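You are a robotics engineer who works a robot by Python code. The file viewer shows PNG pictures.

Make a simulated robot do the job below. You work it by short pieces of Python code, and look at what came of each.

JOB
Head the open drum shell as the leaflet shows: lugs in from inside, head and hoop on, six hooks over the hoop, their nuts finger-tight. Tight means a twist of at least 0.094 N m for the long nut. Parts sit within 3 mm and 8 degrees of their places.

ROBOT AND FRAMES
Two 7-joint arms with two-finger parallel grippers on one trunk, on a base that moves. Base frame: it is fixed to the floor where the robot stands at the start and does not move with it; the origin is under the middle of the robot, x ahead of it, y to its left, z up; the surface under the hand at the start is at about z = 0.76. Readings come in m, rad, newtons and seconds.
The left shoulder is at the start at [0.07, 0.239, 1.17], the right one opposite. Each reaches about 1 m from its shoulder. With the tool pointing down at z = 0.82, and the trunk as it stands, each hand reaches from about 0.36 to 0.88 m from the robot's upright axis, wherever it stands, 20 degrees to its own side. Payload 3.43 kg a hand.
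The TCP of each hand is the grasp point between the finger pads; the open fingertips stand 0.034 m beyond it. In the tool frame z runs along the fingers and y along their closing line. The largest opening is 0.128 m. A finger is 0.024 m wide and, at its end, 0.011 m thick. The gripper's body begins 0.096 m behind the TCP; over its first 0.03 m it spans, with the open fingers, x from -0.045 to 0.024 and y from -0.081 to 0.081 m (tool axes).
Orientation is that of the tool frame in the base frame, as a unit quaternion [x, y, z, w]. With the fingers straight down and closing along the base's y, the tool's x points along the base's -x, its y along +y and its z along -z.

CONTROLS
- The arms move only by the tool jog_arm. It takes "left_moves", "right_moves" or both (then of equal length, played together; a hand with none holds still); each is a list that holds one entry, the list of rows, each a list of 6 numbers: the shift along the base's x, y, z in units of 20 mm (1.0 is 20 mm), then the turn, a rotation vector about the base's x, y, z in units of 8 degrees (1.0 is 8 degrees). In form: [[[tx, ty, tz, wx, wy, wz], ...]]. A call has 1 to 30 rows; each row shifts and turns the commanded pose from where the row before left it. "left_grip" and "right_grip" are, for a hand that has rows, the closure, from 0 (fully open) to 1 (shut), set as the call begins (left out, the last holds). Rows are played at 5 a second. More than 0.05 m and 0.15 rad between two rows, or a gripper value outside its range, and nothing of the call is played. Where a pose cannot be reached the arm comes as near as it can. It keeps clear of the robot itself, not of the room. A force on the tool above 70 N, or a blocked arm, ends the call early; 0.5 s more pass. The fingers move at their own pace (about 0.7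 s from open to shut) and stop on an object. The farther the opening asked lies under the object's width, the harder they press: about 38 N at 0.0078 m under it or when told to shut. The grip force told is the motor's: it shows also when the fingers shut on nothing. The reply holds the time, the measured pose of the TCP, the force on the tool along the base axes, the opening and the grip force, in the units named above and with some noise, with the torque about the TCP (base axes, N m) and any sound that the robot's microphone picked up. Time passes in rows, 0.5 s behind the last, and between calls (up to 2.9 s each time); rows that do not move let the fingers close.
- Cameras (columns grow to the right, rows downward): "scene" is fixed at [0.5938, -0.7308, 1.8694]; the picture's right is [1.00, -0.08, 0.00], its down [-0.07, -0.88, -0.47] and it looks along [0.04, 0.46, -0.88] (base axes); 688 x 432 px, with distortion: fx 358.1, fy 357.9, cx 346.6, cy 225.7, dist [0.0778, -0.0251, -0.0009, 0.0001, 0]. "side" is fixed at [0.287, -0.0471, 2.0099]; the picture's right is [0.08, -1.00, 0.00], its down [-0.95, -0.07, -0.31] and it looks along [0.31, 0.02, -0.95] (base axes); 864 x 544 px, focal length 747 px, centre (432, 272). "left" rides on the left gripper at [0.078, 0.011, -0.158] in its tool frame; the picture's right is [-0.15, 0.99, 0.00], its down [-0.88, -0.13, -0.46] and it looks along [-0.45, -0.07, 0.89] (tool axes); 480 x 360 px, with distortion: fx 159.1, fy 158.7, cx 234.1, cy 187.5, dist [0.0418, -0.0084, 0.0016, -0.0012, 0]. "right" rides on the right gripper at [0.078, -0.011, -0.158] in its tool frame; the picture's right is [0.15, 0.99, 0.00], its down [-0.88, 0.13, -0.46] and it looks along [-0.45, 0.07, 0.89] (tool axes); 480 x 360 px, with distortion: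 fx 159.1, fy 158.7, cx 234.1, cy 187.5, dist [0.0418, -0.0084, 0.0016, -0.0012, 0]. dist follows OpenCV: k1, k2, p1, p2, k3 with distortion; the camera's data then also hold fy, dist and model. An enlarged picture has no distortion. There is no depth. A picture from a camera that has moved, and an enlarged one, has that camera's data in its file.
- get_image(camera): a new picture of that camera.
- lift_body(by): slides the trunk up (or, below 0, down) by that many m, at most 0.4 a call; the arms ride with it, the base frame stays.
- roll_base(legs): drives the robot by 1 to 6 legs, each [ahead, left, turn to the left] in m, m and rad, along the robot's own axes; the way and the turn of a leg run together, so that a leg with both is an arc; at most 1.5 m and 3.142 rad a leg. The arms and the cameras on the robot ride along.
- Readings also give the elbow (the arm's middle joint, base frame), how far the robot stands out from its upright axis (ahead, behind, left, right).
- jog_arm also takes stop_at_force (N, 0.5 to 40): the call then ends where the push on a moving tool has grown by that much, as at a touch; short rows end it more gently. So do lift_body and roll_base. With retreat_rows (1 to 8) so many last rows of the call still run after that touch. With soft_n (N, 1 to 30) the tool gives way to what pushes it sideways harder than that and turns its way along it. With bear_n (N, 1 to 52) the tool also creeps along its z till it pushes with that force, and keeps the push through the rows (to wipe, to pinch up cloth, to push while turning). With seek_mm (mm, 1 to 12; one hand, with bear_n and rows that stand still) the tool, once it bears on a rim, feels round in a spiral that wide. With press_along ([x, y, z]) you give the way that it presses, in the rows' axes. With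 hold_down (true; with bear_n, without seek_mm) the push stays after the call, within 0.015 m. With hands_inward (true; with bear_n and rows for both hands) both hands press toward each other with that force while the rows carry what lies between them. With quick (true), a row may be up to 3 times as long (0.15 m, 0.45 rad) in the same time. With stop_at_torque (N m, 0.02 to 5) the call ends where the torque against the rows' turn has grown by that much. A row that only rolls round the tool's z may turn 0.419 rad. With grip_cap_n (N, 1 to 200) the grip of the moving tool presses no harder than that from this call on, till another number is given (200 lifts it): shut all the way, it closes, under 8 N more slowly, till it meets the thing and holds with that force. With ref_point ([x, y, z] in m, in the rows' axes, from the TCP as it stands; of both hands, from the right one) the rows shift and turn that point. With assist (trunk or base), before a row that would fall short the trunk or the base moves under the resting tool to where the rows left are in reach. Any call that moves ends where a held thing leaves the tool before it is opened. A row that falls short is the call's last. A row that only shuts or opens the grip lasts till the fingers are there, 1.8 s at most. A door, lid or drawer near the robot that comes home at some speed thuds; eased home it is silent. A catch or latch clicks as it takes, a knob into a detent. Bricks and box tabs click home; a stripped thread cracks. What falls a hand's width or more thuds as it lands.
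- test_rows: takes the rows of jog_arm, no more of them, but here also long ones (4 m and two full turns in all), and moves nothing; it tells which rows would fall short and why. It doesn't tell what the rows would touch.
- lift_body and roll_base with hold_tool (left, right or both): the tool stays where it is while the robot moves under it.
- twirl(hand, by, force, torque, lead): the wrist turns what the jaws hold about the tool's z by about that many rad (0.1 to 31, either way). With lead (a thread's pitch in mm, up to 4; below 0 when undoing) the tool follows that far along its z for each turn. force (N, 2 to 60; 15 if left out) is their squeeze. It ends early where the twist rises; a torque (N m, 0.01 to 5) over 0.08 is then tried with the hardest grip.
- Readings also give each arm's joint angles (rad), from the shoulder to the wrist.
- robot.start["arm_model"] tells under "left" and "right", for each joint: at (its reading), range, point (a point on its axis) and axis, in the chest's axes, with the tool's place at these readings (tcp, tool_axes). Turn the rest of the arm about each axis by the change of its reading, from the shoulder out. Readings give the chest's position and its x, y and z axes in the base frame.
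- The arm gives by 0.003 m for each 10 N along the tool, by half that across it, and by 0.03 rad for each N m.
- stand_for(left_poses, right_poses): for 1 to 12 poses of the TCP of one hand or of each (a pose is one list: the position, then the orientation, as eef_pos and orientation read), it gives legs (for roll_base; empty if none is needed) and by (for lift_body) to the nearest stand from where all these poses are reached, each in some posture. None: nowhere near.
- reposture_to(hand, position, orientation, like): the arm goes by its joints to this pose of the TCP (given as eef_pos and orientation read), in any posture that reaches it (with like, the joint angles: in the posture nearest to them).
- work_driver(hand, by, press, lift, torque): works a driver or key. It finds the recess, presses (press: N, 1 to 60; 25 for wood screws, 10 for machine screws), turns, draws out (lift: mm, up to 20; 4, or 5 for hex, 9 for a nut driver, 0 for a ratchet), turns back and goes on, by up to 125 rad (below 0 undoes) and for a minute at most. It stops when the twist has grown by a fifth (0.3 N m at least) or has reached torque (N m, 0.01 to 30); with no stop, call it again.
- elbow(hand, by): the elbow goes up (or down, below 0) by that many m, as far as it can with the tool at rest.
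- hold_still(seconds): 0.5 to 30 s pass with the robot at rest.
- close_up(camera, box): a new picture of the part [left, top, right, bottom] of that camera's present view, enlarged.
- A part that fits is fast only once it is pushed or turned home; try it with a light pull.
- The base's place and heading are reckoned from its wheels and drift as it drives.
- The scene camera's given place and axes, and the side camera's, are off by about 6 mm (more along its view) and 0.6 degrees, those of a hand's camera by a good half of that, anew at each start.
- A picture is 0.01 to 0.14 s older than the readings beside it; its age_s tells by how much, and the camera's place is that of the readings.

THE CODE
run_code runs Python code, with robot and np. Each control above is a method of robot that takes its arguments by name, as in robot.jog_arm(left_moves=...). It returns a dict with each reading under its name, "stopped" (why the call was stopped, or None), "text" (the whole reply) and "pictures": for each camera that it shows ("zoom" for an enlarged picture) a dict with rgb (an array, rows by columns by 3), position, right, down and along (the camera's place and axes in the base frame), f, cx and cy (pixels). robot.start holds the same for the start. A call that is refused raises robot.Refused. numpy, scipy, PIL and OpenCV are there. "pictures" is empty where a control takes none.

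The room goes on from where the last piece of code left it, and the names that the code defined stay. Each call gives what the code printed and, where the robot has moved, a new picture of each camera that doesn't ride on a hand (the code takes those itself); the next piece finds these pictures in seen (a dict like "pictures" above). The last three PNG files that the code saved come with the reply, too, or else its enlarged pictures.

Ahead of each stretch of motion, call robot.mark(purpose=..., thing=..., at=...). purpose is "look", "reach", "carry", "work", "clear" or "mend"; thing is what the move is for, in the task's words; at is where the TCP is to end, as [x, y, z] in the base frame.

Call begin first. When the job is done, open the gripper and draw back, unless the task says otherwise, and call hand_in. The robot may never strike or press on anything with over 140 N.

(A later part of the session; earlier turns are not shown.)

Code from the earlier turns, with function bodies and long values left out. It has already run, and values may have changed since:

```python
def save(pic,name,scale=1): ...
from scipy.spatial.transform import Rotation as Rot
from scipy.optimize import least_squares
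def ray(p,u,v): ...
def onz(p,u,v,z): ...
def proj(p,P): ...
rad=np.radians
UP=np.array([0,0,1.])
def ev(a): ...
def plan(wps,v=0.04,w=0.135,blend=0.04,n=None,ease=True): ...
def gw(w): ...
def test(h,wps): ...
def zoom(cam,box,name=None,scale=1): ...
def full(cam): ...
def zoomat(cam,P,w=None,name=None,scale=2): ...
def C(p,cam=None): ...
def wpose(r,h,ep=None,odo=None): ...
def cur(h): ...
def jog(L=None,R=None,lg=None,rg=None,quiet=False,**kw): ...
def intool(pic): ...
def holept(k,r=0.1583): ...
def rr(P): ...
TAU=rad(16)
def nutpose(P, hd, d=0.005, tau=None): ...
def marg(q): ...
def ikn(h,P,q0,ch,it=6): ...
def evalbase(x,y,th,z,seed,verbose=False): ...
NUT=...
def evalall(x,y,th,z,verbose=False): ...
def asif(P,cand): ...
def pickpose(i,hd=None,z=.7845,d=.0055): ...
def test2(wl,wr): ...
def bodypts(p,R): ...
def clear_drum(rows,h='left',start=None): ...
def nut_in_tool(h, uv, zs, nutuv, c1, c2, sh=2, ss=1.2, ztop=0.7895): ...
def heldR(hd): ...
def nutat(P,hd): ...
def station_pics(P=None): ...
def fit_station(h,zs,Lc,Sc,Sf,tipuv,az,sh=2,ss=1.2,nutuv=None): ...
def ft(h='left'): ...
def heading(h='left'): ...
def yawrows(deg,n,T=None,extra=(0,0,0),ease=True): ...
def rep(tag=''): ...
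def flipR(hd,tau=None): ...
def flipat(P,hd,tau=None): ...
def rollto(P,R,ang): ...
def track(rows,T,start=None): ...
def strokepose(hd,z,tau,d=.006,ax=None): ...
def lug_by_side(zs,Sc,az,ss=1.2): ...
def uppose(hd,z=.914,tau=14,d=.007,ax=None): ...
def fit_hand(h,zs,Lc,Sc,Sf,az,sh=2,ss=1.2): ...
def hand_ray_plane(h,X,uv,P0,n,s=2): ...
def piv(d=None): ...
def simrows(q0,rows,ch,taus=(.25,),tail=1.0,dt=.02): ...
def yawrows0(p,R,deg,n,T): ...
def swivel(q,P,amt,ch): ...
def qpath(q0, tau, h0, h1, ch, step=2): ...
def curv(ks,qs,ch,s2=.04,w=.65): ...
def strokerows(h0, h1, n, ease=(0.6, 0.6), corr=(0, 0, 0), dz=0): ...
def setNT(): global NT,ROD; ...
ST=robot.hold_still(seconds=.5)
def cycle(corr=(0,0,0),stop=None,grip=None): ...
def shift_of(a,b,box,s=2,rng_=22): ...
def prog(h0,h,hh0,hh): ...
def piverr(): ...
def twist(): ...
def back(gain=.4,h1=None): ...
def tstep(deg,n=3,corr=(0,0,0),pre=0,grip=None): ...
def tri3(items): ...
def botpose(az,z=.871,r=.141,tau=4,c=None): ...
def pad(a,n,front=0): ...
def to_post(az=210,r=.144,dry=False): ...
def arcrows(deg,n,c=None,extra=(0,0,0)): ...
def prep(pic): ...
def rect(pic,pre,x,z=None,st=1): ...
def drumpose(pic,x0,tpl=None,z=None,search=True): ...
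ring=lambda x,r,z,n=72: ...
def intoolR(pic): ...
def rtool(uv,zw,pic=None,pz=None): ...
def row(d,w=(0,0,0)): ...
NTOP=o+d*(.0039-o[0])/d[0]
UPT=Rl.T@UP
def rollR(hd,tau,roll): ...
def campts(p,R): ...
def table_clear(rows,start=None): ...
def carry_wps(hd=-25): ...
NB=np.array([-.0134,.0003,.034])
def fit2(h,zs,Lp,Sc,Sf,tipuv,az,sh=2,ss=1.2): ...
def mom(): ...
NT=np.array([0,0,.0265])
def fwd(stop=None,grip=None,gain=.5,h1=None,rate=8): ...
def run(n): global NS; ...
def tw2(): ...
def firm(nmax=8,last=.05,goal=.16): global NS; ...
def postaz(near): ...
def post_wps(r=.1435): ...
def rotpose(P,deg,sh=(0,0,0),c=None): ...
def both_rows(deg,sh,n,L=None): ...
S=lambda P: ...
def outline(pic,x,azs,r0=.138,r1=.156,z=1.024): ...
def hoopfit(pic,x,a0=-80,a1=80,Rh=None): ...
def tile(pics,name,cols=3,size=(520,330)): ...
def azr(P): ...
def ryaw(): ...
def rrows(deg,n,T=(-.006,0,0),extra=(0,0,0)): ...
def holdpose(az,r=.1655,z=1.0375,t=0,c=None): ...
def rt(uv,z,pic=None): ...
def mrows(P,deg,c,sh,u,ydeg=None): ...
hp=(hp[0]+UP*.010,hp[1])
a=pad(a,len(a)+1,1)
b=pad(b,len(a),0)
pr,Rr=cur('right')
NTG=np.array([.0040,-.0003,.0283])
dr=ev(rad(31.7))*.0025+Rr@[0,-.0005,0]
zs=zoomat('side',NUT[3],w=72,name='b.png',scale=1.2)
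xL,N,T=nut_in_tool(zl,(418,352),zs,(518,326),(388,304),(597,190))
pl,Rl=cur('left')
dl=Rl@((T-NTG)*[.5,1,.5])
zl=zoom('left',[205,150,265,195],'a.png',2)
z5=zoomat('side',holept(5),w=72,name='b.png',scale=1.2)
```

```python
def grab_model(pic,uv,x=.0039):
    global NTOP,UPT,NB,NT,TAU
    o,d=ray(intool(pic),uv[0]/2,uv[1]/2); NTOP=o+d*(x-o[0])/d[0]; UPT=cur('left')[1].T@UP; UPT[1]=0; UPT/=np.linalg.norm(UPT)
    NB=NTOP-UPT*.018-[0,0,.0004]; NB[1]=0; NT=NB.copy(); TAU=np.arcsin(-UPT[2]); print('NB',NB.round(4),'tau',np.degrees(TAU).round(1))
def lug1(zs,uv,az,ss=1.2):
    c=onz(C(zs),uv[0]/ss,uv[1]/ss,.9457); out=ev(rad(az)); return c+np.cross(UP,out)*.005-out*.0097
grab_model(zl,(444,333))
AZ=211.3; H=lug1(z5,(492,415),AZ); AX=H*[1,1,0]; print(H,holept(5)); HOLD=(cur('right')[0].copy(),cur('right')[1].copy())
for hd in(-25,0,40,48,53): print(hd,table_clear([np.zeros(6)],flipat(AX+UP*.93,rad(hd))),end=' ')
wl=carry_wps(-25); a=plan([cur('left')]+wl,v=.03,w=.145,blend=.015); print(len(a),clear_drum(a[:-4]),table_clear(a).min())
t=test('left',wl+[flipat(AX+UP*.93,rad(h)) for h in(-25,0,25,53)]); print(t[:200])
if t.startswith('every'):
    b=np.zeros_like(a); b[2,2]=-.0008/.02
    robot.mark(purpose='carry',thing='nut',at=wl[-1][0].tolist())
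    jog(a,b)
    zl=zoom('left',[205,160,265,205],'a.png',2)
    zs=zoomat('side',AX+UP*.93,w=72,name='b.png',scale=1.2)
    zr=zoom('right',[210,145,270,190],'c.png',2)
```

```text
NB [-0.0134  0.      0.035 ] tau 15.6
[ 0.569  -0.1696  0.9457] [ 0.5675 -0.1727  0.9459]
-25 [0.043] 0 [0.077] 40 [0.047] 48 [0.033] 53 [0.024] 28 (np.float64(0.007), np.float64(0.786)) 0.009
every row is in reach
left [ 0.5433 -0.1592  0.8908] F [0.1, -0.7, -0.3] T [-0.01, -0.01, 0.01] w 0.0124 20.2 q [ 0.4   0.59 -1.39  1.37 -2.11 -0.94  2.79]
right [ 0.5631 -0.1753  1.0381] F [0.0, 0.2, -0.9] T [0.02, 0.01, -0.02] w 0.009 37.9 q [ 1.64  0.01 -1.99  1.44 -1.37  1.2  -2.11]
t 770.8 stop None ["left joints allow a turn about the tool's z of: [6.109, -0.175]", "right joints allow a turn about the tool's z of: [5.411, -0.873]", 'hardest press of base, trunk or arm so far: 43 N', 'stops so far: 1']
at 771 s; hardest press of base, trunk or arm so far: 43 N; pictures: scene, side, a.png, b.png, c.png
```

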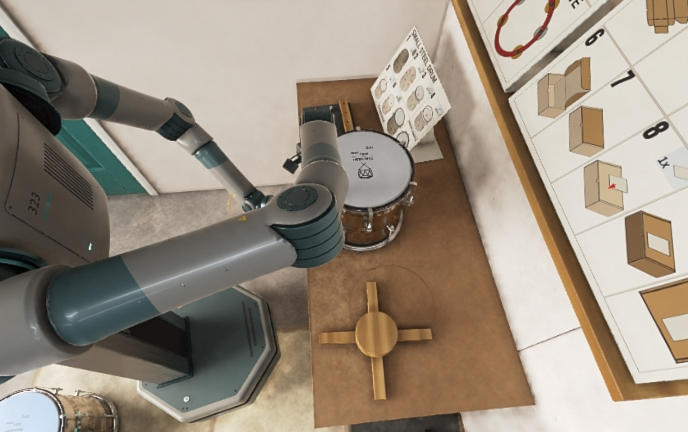

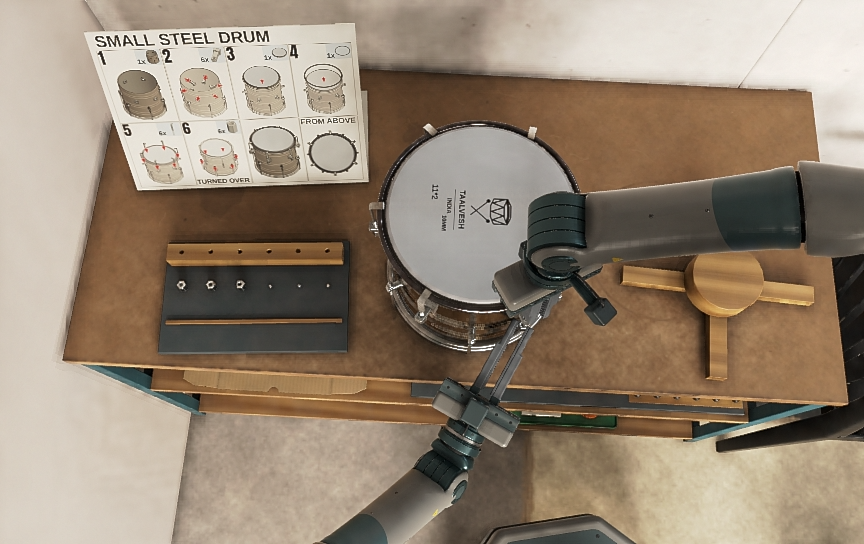

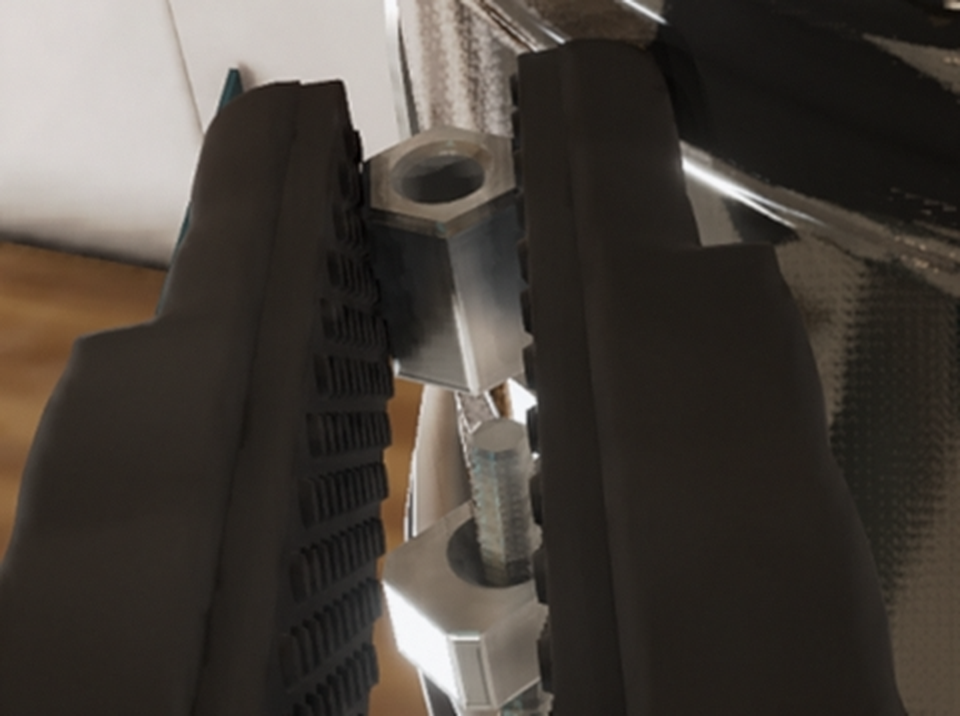

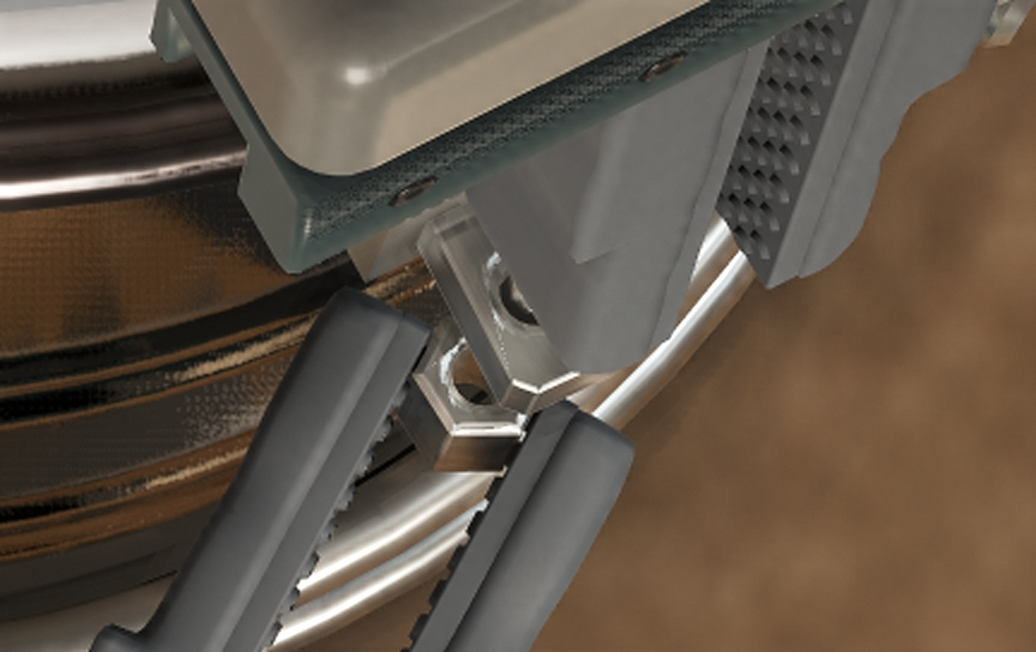

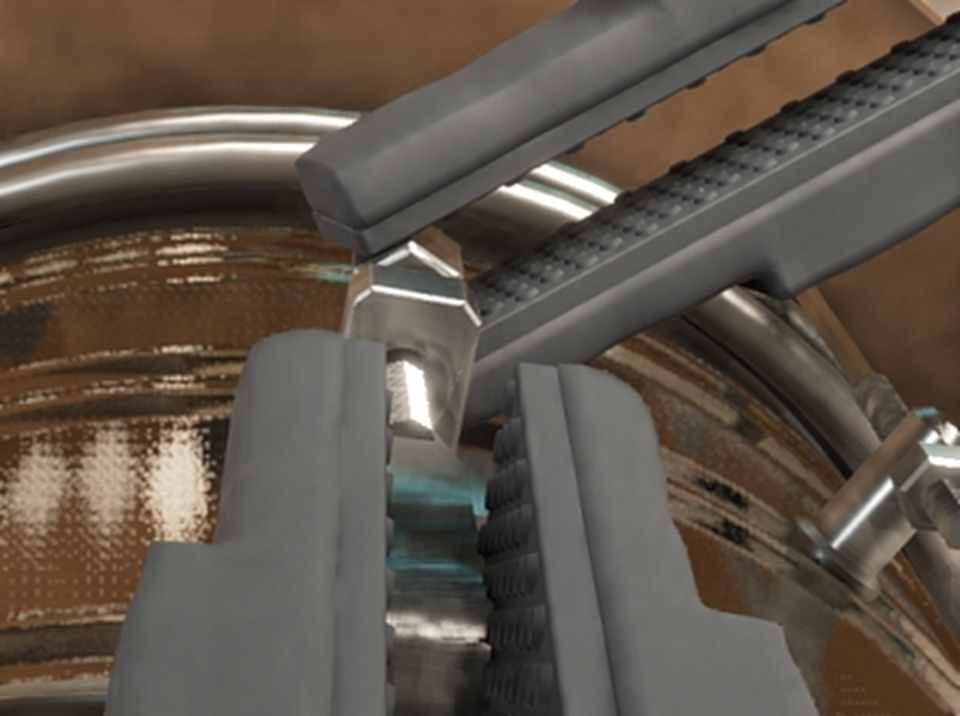

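```python
def fit3(h,zs,Lp,cuv,muv,tipuv,az,sh=2,ss=1.2):
    p,R=wpose(h['st'],'left'); ih=intool(h); out=ev(rad(az)); t=np.cross(UP,out); H=lug1(zs,cuv,az); mid=H+out*.0097
    def f(x):
        e=[proj(ih,R.T@(mid+t*.005*s-UP*.01*lo-x))[0]*sh-uv for s,lo,uv in Lp]
        e+=[2*(proj(C(zs),x+R@NB)[0]*ss-muv)]
        return np.concatenate(e)/10
    s=least_squares(f,p,x_scale=1e-3); x=s.x
    o,d=ray(ih,(tipuv[0]+4)/sh,tipuv[1]/sh); o=x+R@o; d=R@d; k=((H-o)[:2]@d[:2])/(d[:2]@d[:2]); tip=o+k*d; tip2=o+d*(.9230-o[2])/d[2]
    M=x+R@NB; a=R[:,2]*[1,1,0]; a/=np.linalg.norm(a); l=np.cross(UP,a)
    print('hole',H.round(4),'tcp err',(x-p).round(4),'res',s.fun.round(2),'\nrod tip',tip.round(4),'at z .923',tip2.round(4),'mouth',M.round(4))
    for T in(tip,tip2): print('  fwd %.1f left %.1f up %.1f'%((T-M)@a*1e3,(T-M)@l*1e3,(T-M)[2]*1e3))
    return x,H,(tip+tip2)/2-M
xs,H,D=fit3(zl,zs,[(1,1,(386,581)),(-1,1,(447,636)),(1,0,(400,648)),(-1,0,(460,706))],(540,391),(483,371),(498,435),AZ); print(D)
```

```text
hole [ 0.5692 -0.1695  0.9457] tcp err [-0.0018  0.0007 -0.0025] res [-0.48 -0.45 -0.19 -0.09 -0.17  0.3   0.09  0.4   0.35  0.26] 
rod tip [ 0.5702 -0.1676  0.9217] at z .923 [ 0.5715 -0.1683  0.923 ] mouth [ 0.5688 -0.1684  0.9105]
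  fwd 1.0 left 1.3 up 11.2
  fwd 2.4 left 1.2 up 12.5
[0.0021 0.0005 0.0119]
at 771 s; hardest press of base, trunk or arm so far: 43 N; pictures: none, as the robot has not moved
```

```python
def feed(fw,lf,up):
    p0,R=cur('left'); a=ev(rad(heading())); d=(a*fw+np.cross(UP,a)*lf)*1e-3; h1=(up-5)*1e-3
    rows=[row(d*.6+UP*h1*.5),row(d*.4+UP*h1*.5)]+[row(UP*.002)]*9
    robot.mark(purpose='carry',thing='nut',at=(p0+d+UP*(up+10)*1e-3).tolist())
    jog(L=rows,stop_at_force=3.5,quiet=True)
    p,R=cur('left'); print('moved',(p-p0).round(4),'mouth',(p+R@NB).round(4),'FL',ST['left_ft_force'],mom(),'FR',ST['right_ft_force'],ST['stopped'])
feed(1.5,1.0,11.7)
zl=zoom('left',[205,160,265,205],'a.png',2)
zs=zoomat('side',AX+UP*.93,w=72,name='b.png',scale=1.2)
```

```text
moved [-0.0005 -0.001   0.0049] mouth [ 0.5699 -0.1703  0.9179] FL [0.2, -0.4, -0.9] [-0.03  -0.059  0.008] FR [1.3, 0.0, 0.3] stopped in row 4 (left hand): the force on the tool changed by as much as was asked; the commanded pose now lies on the row's line, as far along as the tool got
at 772 s; hardest press of base, trunk or arm so far: 43 N; pictures: scene, side, a.png, b.png
```

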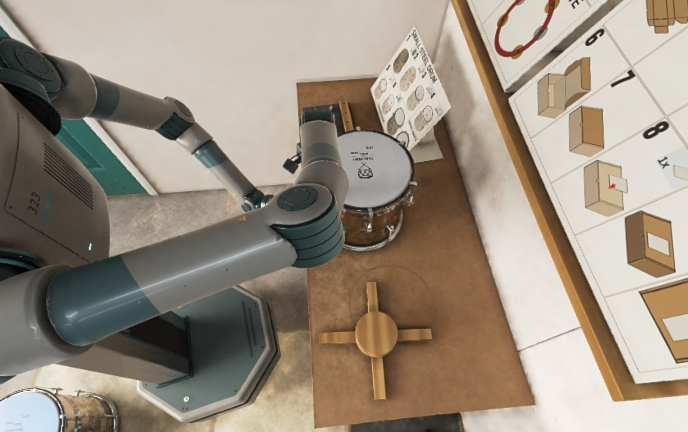

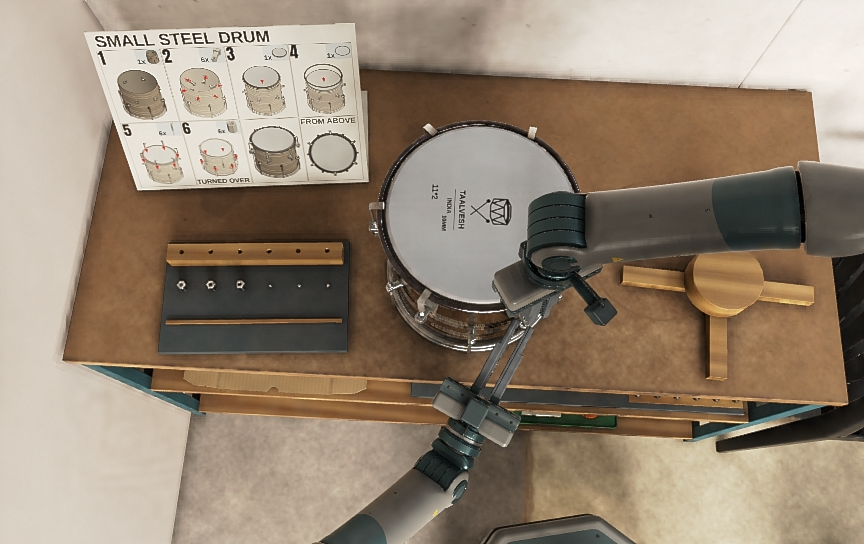

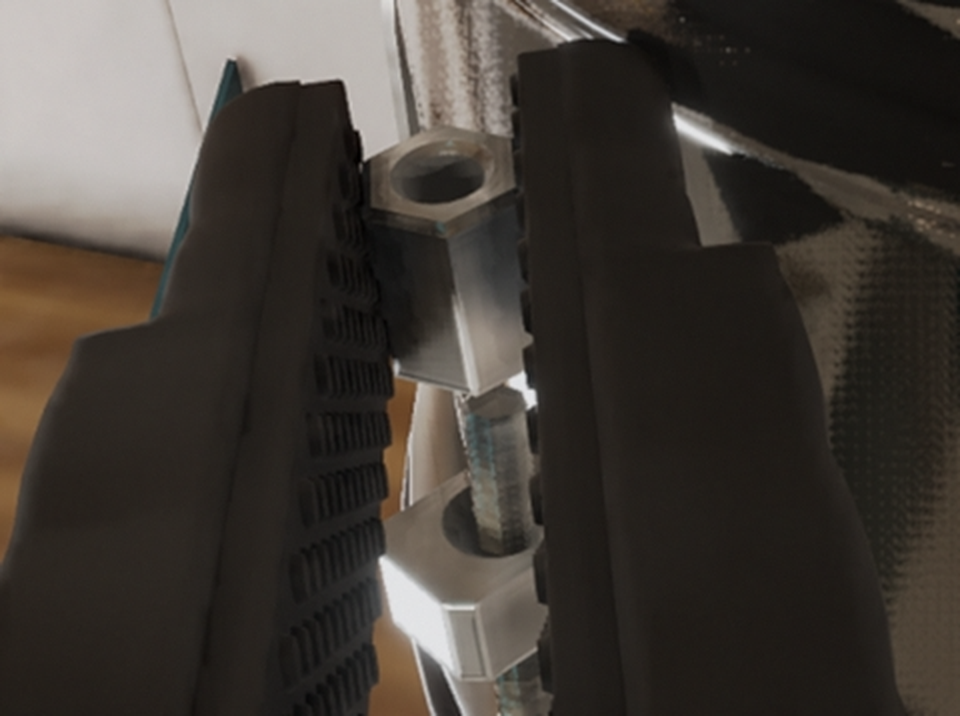

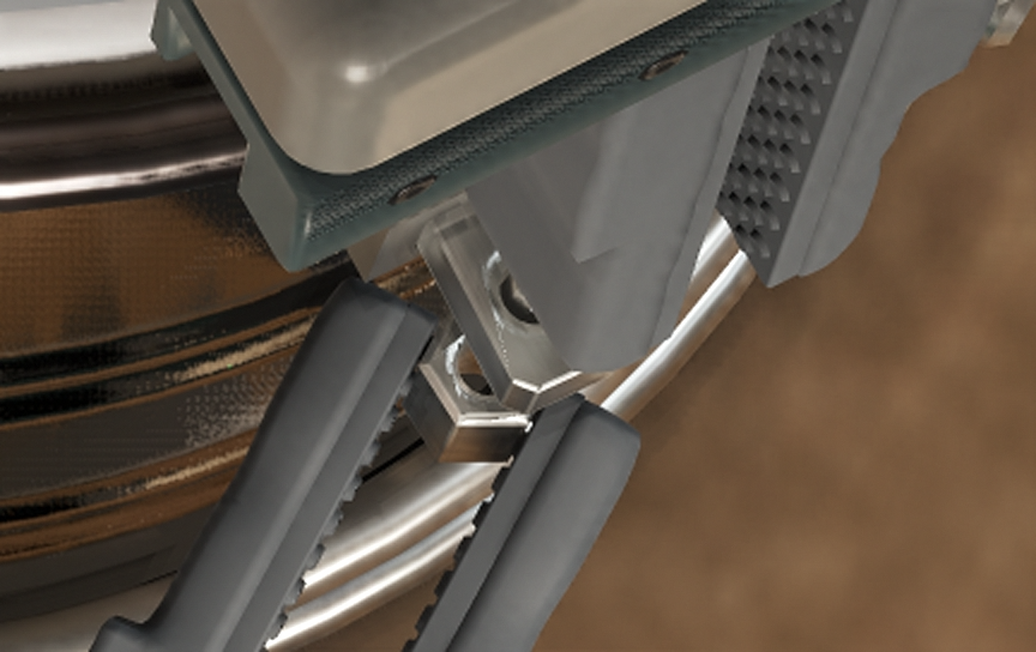

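```python
xs,H,D=fit3(zl,zs,[(1,1,(382,557)),(-1,1,(444,607)),(1,0,(396,621)),(-1,0,(457,677))],(540,391),(490,363),(496,402),AZ); print(D)
a_=ev(rad(heading())); d=D*[1,1,0]-a_*.0003
robot.mark(purpose='carry',thing='nut',at=(cur('left')[0]+d+UP*.018).tolist())
jog(L=[row(d*.7+UP*.002),row(d*.3+UP*.002)],quiet=True)
zl=zoom('left',[205,160,265,205],'a.png',2)
zs=zoomat('side',AX+UP*.93,w=72,name='b.png',scale=1.2)
```

```text
hole [ 0.5692 -0.1695  0.9457] tcp err [-0.0011  0.0016 -0.0038] res [-0.43 -0.86 -0.23  0.02 -0.08  0.33  0.09  0.65  0.3   0.24] 
rod tip [ 0.5703 -0.1675  0.9214] at z .923 [ 0.5718 -0.1684  0.923 ] mouth [ 0.5688 -0.1687  0.9141]
  fwd 0.9 left 1.7 up 7.3
  fwd 2.6 left 1.5 up 8.9
[0.0023 0.0007 0.0081]
at 773 s; hardest press of base, trunk or arm so far: 43 N; pictures: scene, side, a.png, b.png
```

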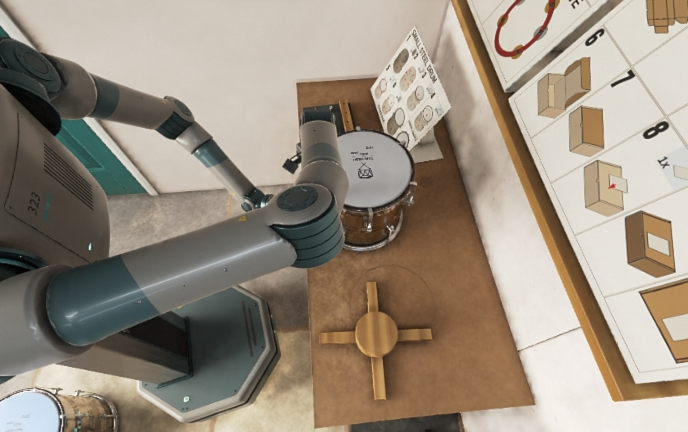

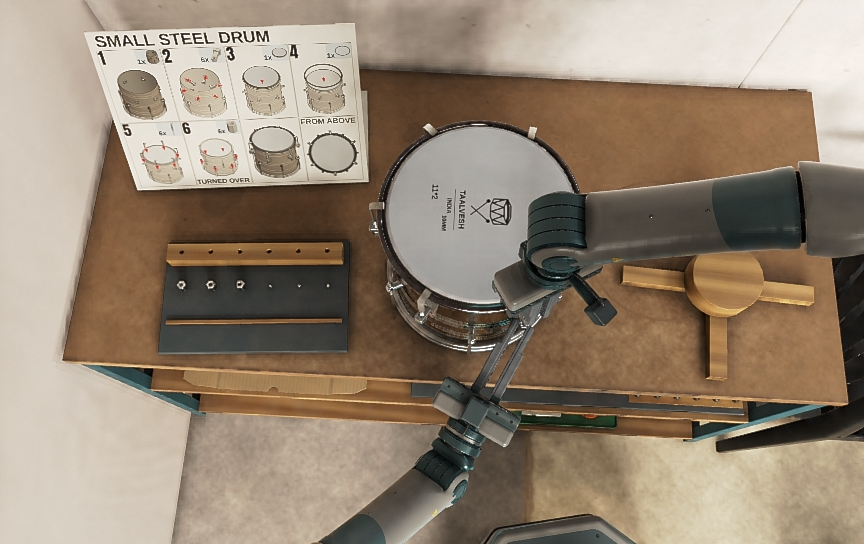

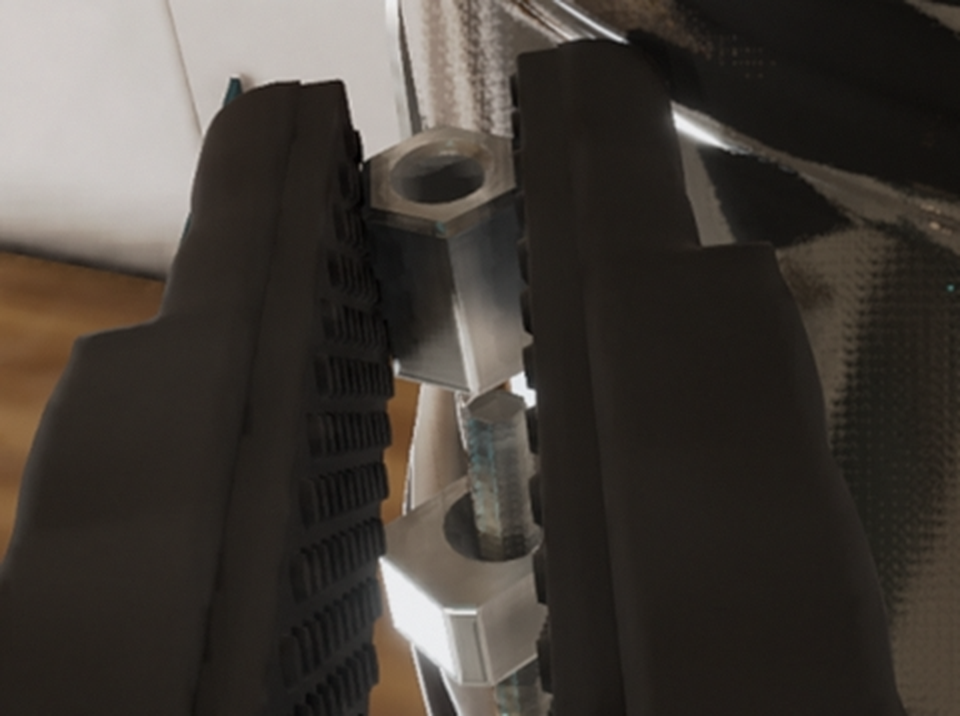

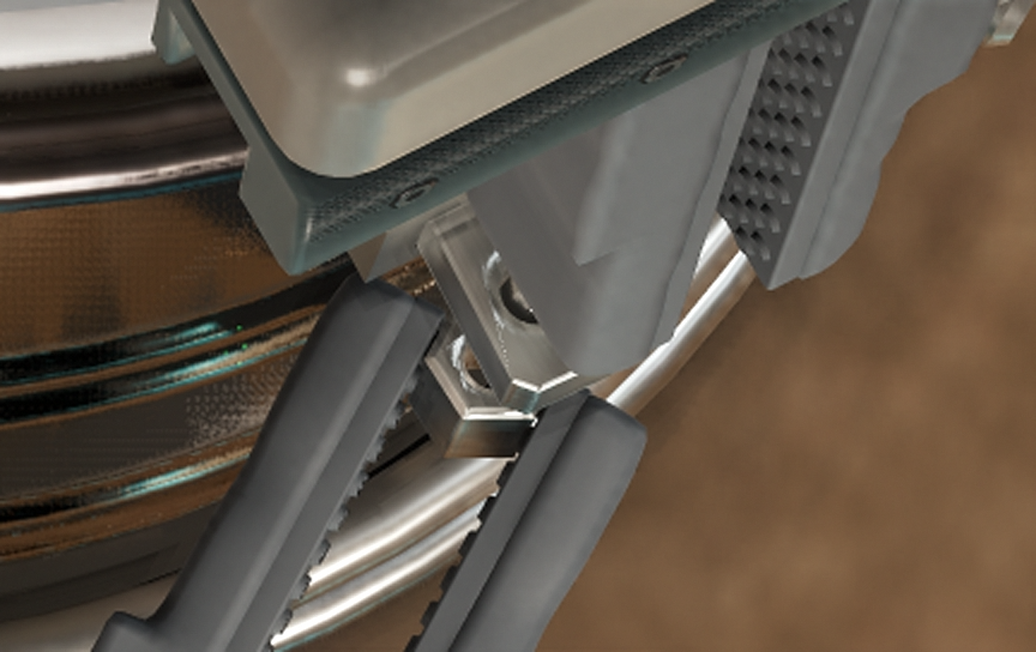

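```python
print(ST['text'])
p,R=cur('left'); print(p+R@NB,mom())
f=full('left'); save(f,'a.png',2)
zq=zoomat('side',[.50,-.13,.88],w=200,name='b.png',scale=1.4)
zq2=zoom('right',[150,90,330,225],'c.png',2)
```

```text
clock: 772.8
left_eef_pos: [0.544, -0.1591, 0.8965]
left_orientation: [0.131, 0.596, -0.174, 0.773]
left_ft_force: [-4.7, -2.4, -5.5]
left_ft_torque: [-0.02, 0.25, -0.07]
left_gripper_width: 0.0124
left_gripper_force: 20.6
left_joint angles: [0.403, 0.597, -1.382, 1.396, -2.091, -0.918, 2.779]
left_elbow: [0.1335, 0.1112, 1.0517]
right_eef_pos: [0.563, -0.1754, 1.0381]
right_orientation: [-0.271, 0.962, -0.008, -0.036]
right_ft_force: [0.0, -0.3, 0.9]
right_ft_torque: [0.03, 0.0, 0.01]
right_gripper_width: 0.009
right_gripper_force: 37.3
right_joint angles: [1.641, 0.01, -1.991, 1.435, -1.368, 1.201, -2.11]
right_elbow: [0.5557, -0.4811, 1.405]
left joints allow a turn about the tool's z of: [6.109, -0.175]
trunk travel left (down, up): [-0.869, 0.071]
robot x, y, heading: [0.0199, -0.3835, 0.224]
stands out: [0.642, 0.299, 0.536, 0.308]
chest position: [0.0245, -0.3803, 1.3889]
chest axes: [[0.9748, 0.223, -0.0037], [-0.223, 0.9748, -0.0011], [0.0034, 0.0019, 1.0]]
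hardest press of base, trunk or arm so far: 43 N
stops so far: 1
[ 0.5714 -0.1692  0.9184] [-0.143  0.201  0.056]
at 773 s; hardest press of base, trunk or arm so far: 43 N; pictures: a.png, b.png, c.png
```

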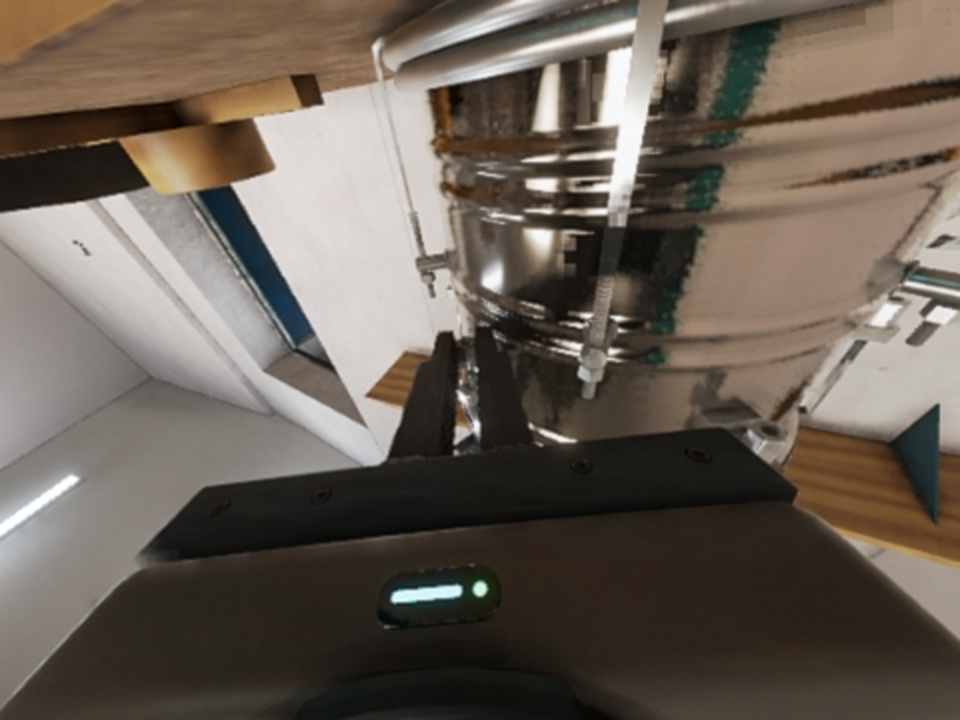

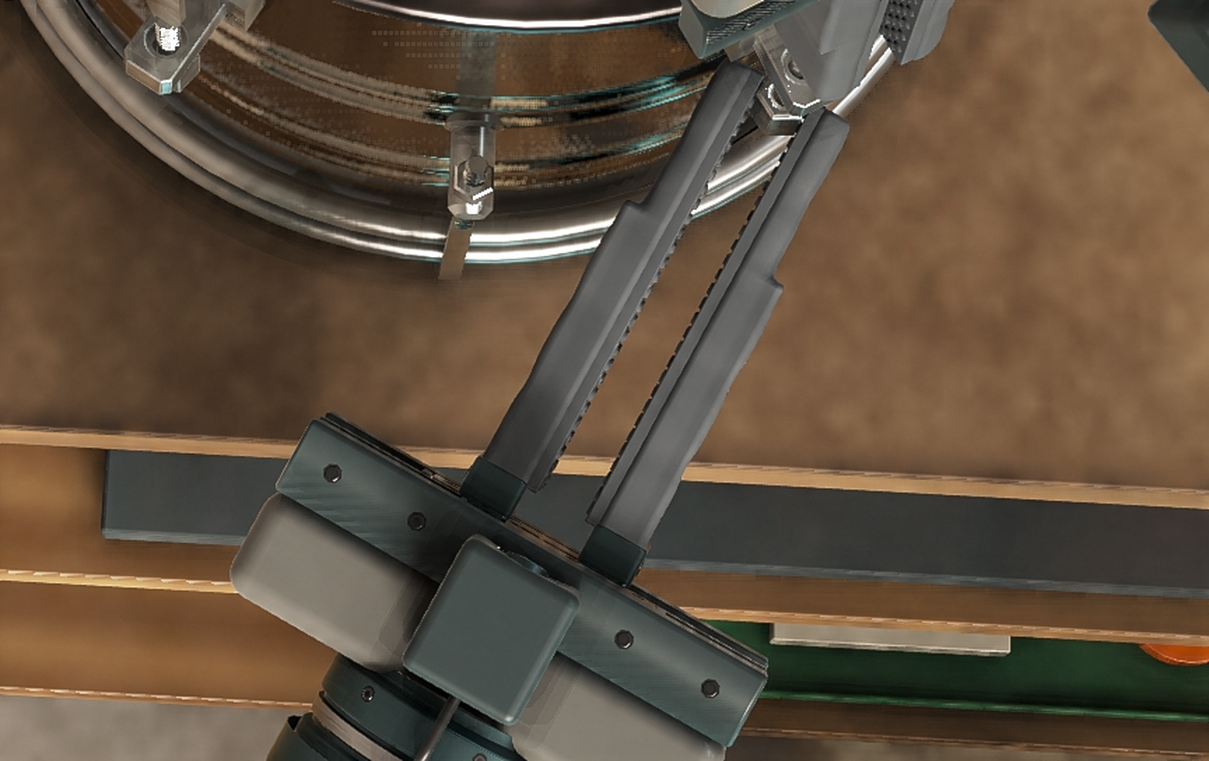

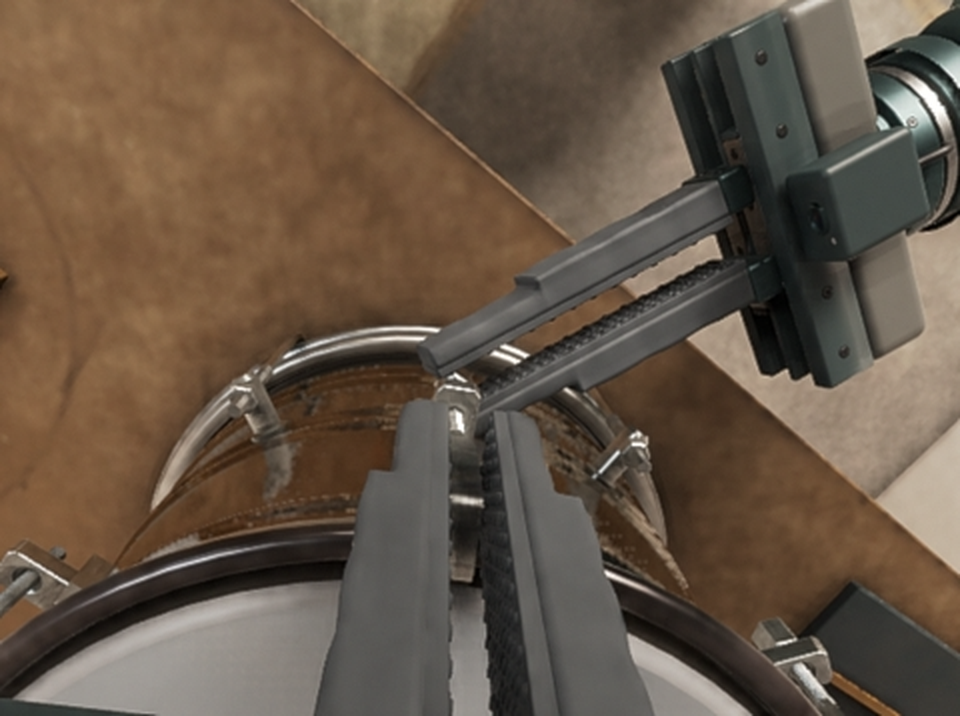

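```python
pr,Rr=cur('right'); claw=pr+Rr@[-.021,0,.011]; Q=Rot.from_rotvec(Rr[:,1]*rad(5.0)).as_matrix()
b=plan([(pr,Rr),(claw+Q@(pr-claw),Q@Rr)],n=4)
a=yawrows(11,4,extra=ev(rad(AZ))*.0084-UP*.002)
robot.mark(purpose='mend',thing='lug',at=(pr+b[:,:3].sum(0)*.02).tolist())
jog(np.r_[a,np.zeros((2,6))],np.r_[b,np.zeros((2,6))]); print(ST['left_mean force'],ST['right_mean force'])
zl=zoom('left',[205,160,265,205],'a.png',2)
zs=zoomat('side',AX+UP*.93,w=72,name='b.png',scale=1.2)
zr=zoom('right',[210,160,270,205],'c.png',2)
```

```text
left [ 0.5366 -0.1679  0.8975] F [0.1, -0.7, 0.0] T [0.0, -0.02, -0.02] w 0.0124 20.9 q [ 0.28  0.53 -1.26  1.45 -1.96 -0.94  2.52]
right [ 0.5656 -0.1743  1.0394] F [1.4, 0.8, -1.1] T [0.05, -0.08, 0.02] w 0.009 36.6 q [ 1.62 -0.01 -1.97  1.35 -1.29  1.28 -2.19]
t 774.3 stop None ["left joints allow a turn about the tool's z of: [5.934, -0.524]", "right joints allow a turn about the tool's z of: [5.411, -0.698]", 'hardest press of base, trunk or arm so far: 43 N', 'stops so far: 1']
[-0.24, -0.03, -0.25] [0.74, 0.12, 0.18]
at 774 s; hardest press of base, trunk or arm so far: 43 N; pictures: scene, side, a.png, b.png, c.png
```

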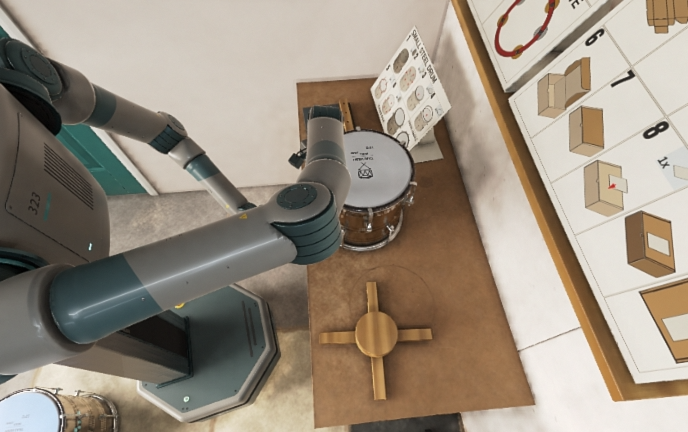

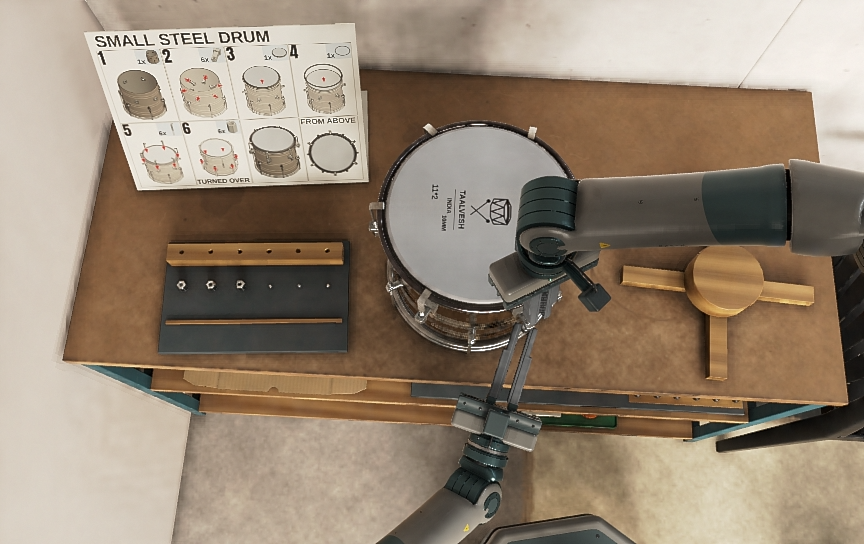

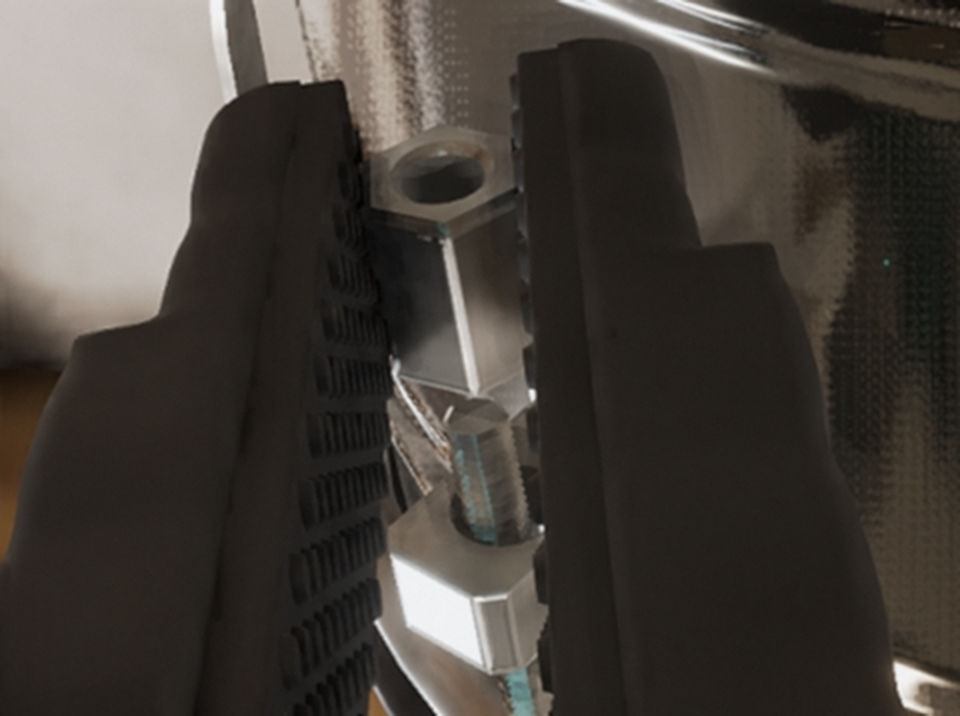

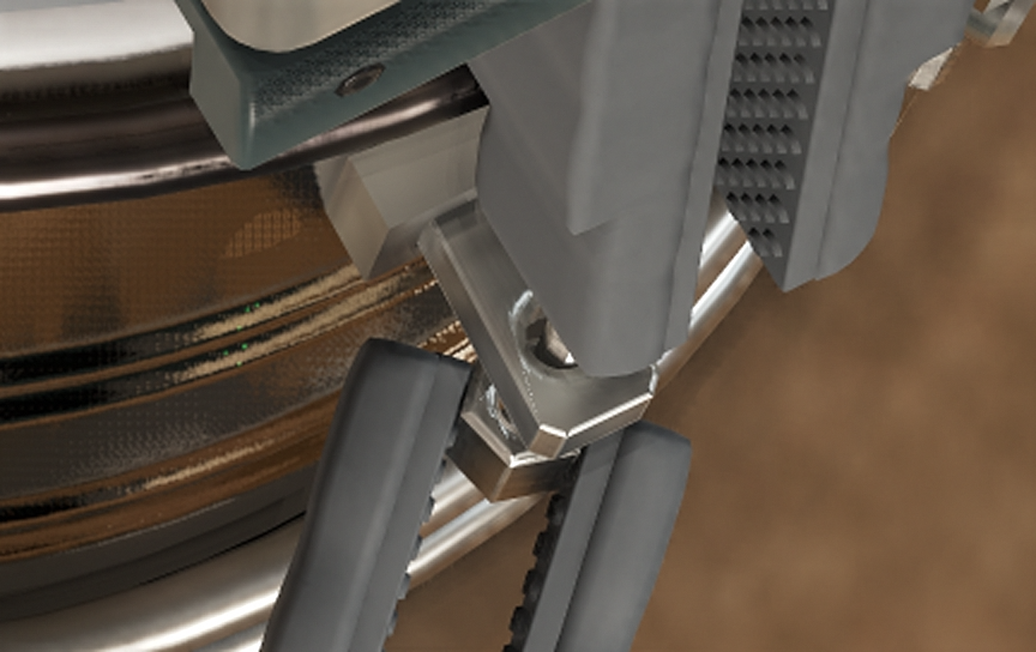

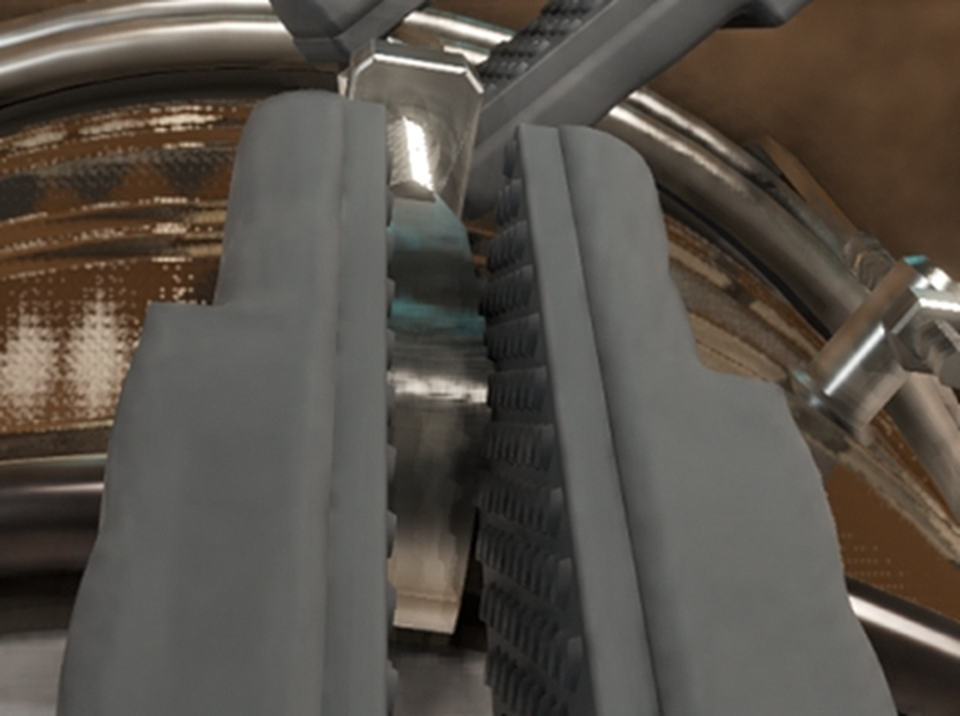

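```python
xs,H,D=fit3(zl,zs,[(1,1,(392,556)),(-1,1,(472,598)),(1,0,(405,622)),(-1,0,(484,670))],(568,436),(531,396),(480,416),AZ-1.5); print(D)
AX=H*[1,1,0]; HOLD=(cur('right')[0].copy(),cur('right')[1].copy())
```

```text
hole [ 0.5648 -0.1728  0.9457] tcp err [-0.0008 -0.0005 -0.0029] res [-0.62 -0.54 -0.16 -0.19 -0.15  0.57  0.21  0.37  0.39  0.21] 
rod tip [ 0.5648 -0.1727  0.9247] at z .923 [ 0.563  -0.1721  0.923 ] mouth [ 0.5649 -0.1728  0.9169]
  fwd -0.1 left 0.1 up 7.8
  fwd -2.0 left 0.3 up 6.1
[-0.001   0.0005  0.0069]
at 774 s; hardest press of base, trunk or arm so far: 43 N; pictures: none, as the robot has not moved
```

```python
feed(-1.3,.2,7.5)
zl=zoom('left',[205,160,265,205],'a.png',2)
zs=zoomat('side',AX+UP*.93,w=72,name='b.png',scale=1.2)
```

```text
moved [-0.0012  0.001   0.0171] mouth [ 0.5645 -0.1713  0.9368] FL [0.9, 0.2, -0.3] [-0.078  0.081 -0.042] FR [-0.5, 0.0, 0.1] stopped in row 11 (left hand): the force on the tool changed by as much as was asked; the commanded pose now lies on the row's line, as far along as the tool got
at 777 s; hardest press of base, trunk or arm so far: 43 N; pictures: scene, side, a.png, b.png
```

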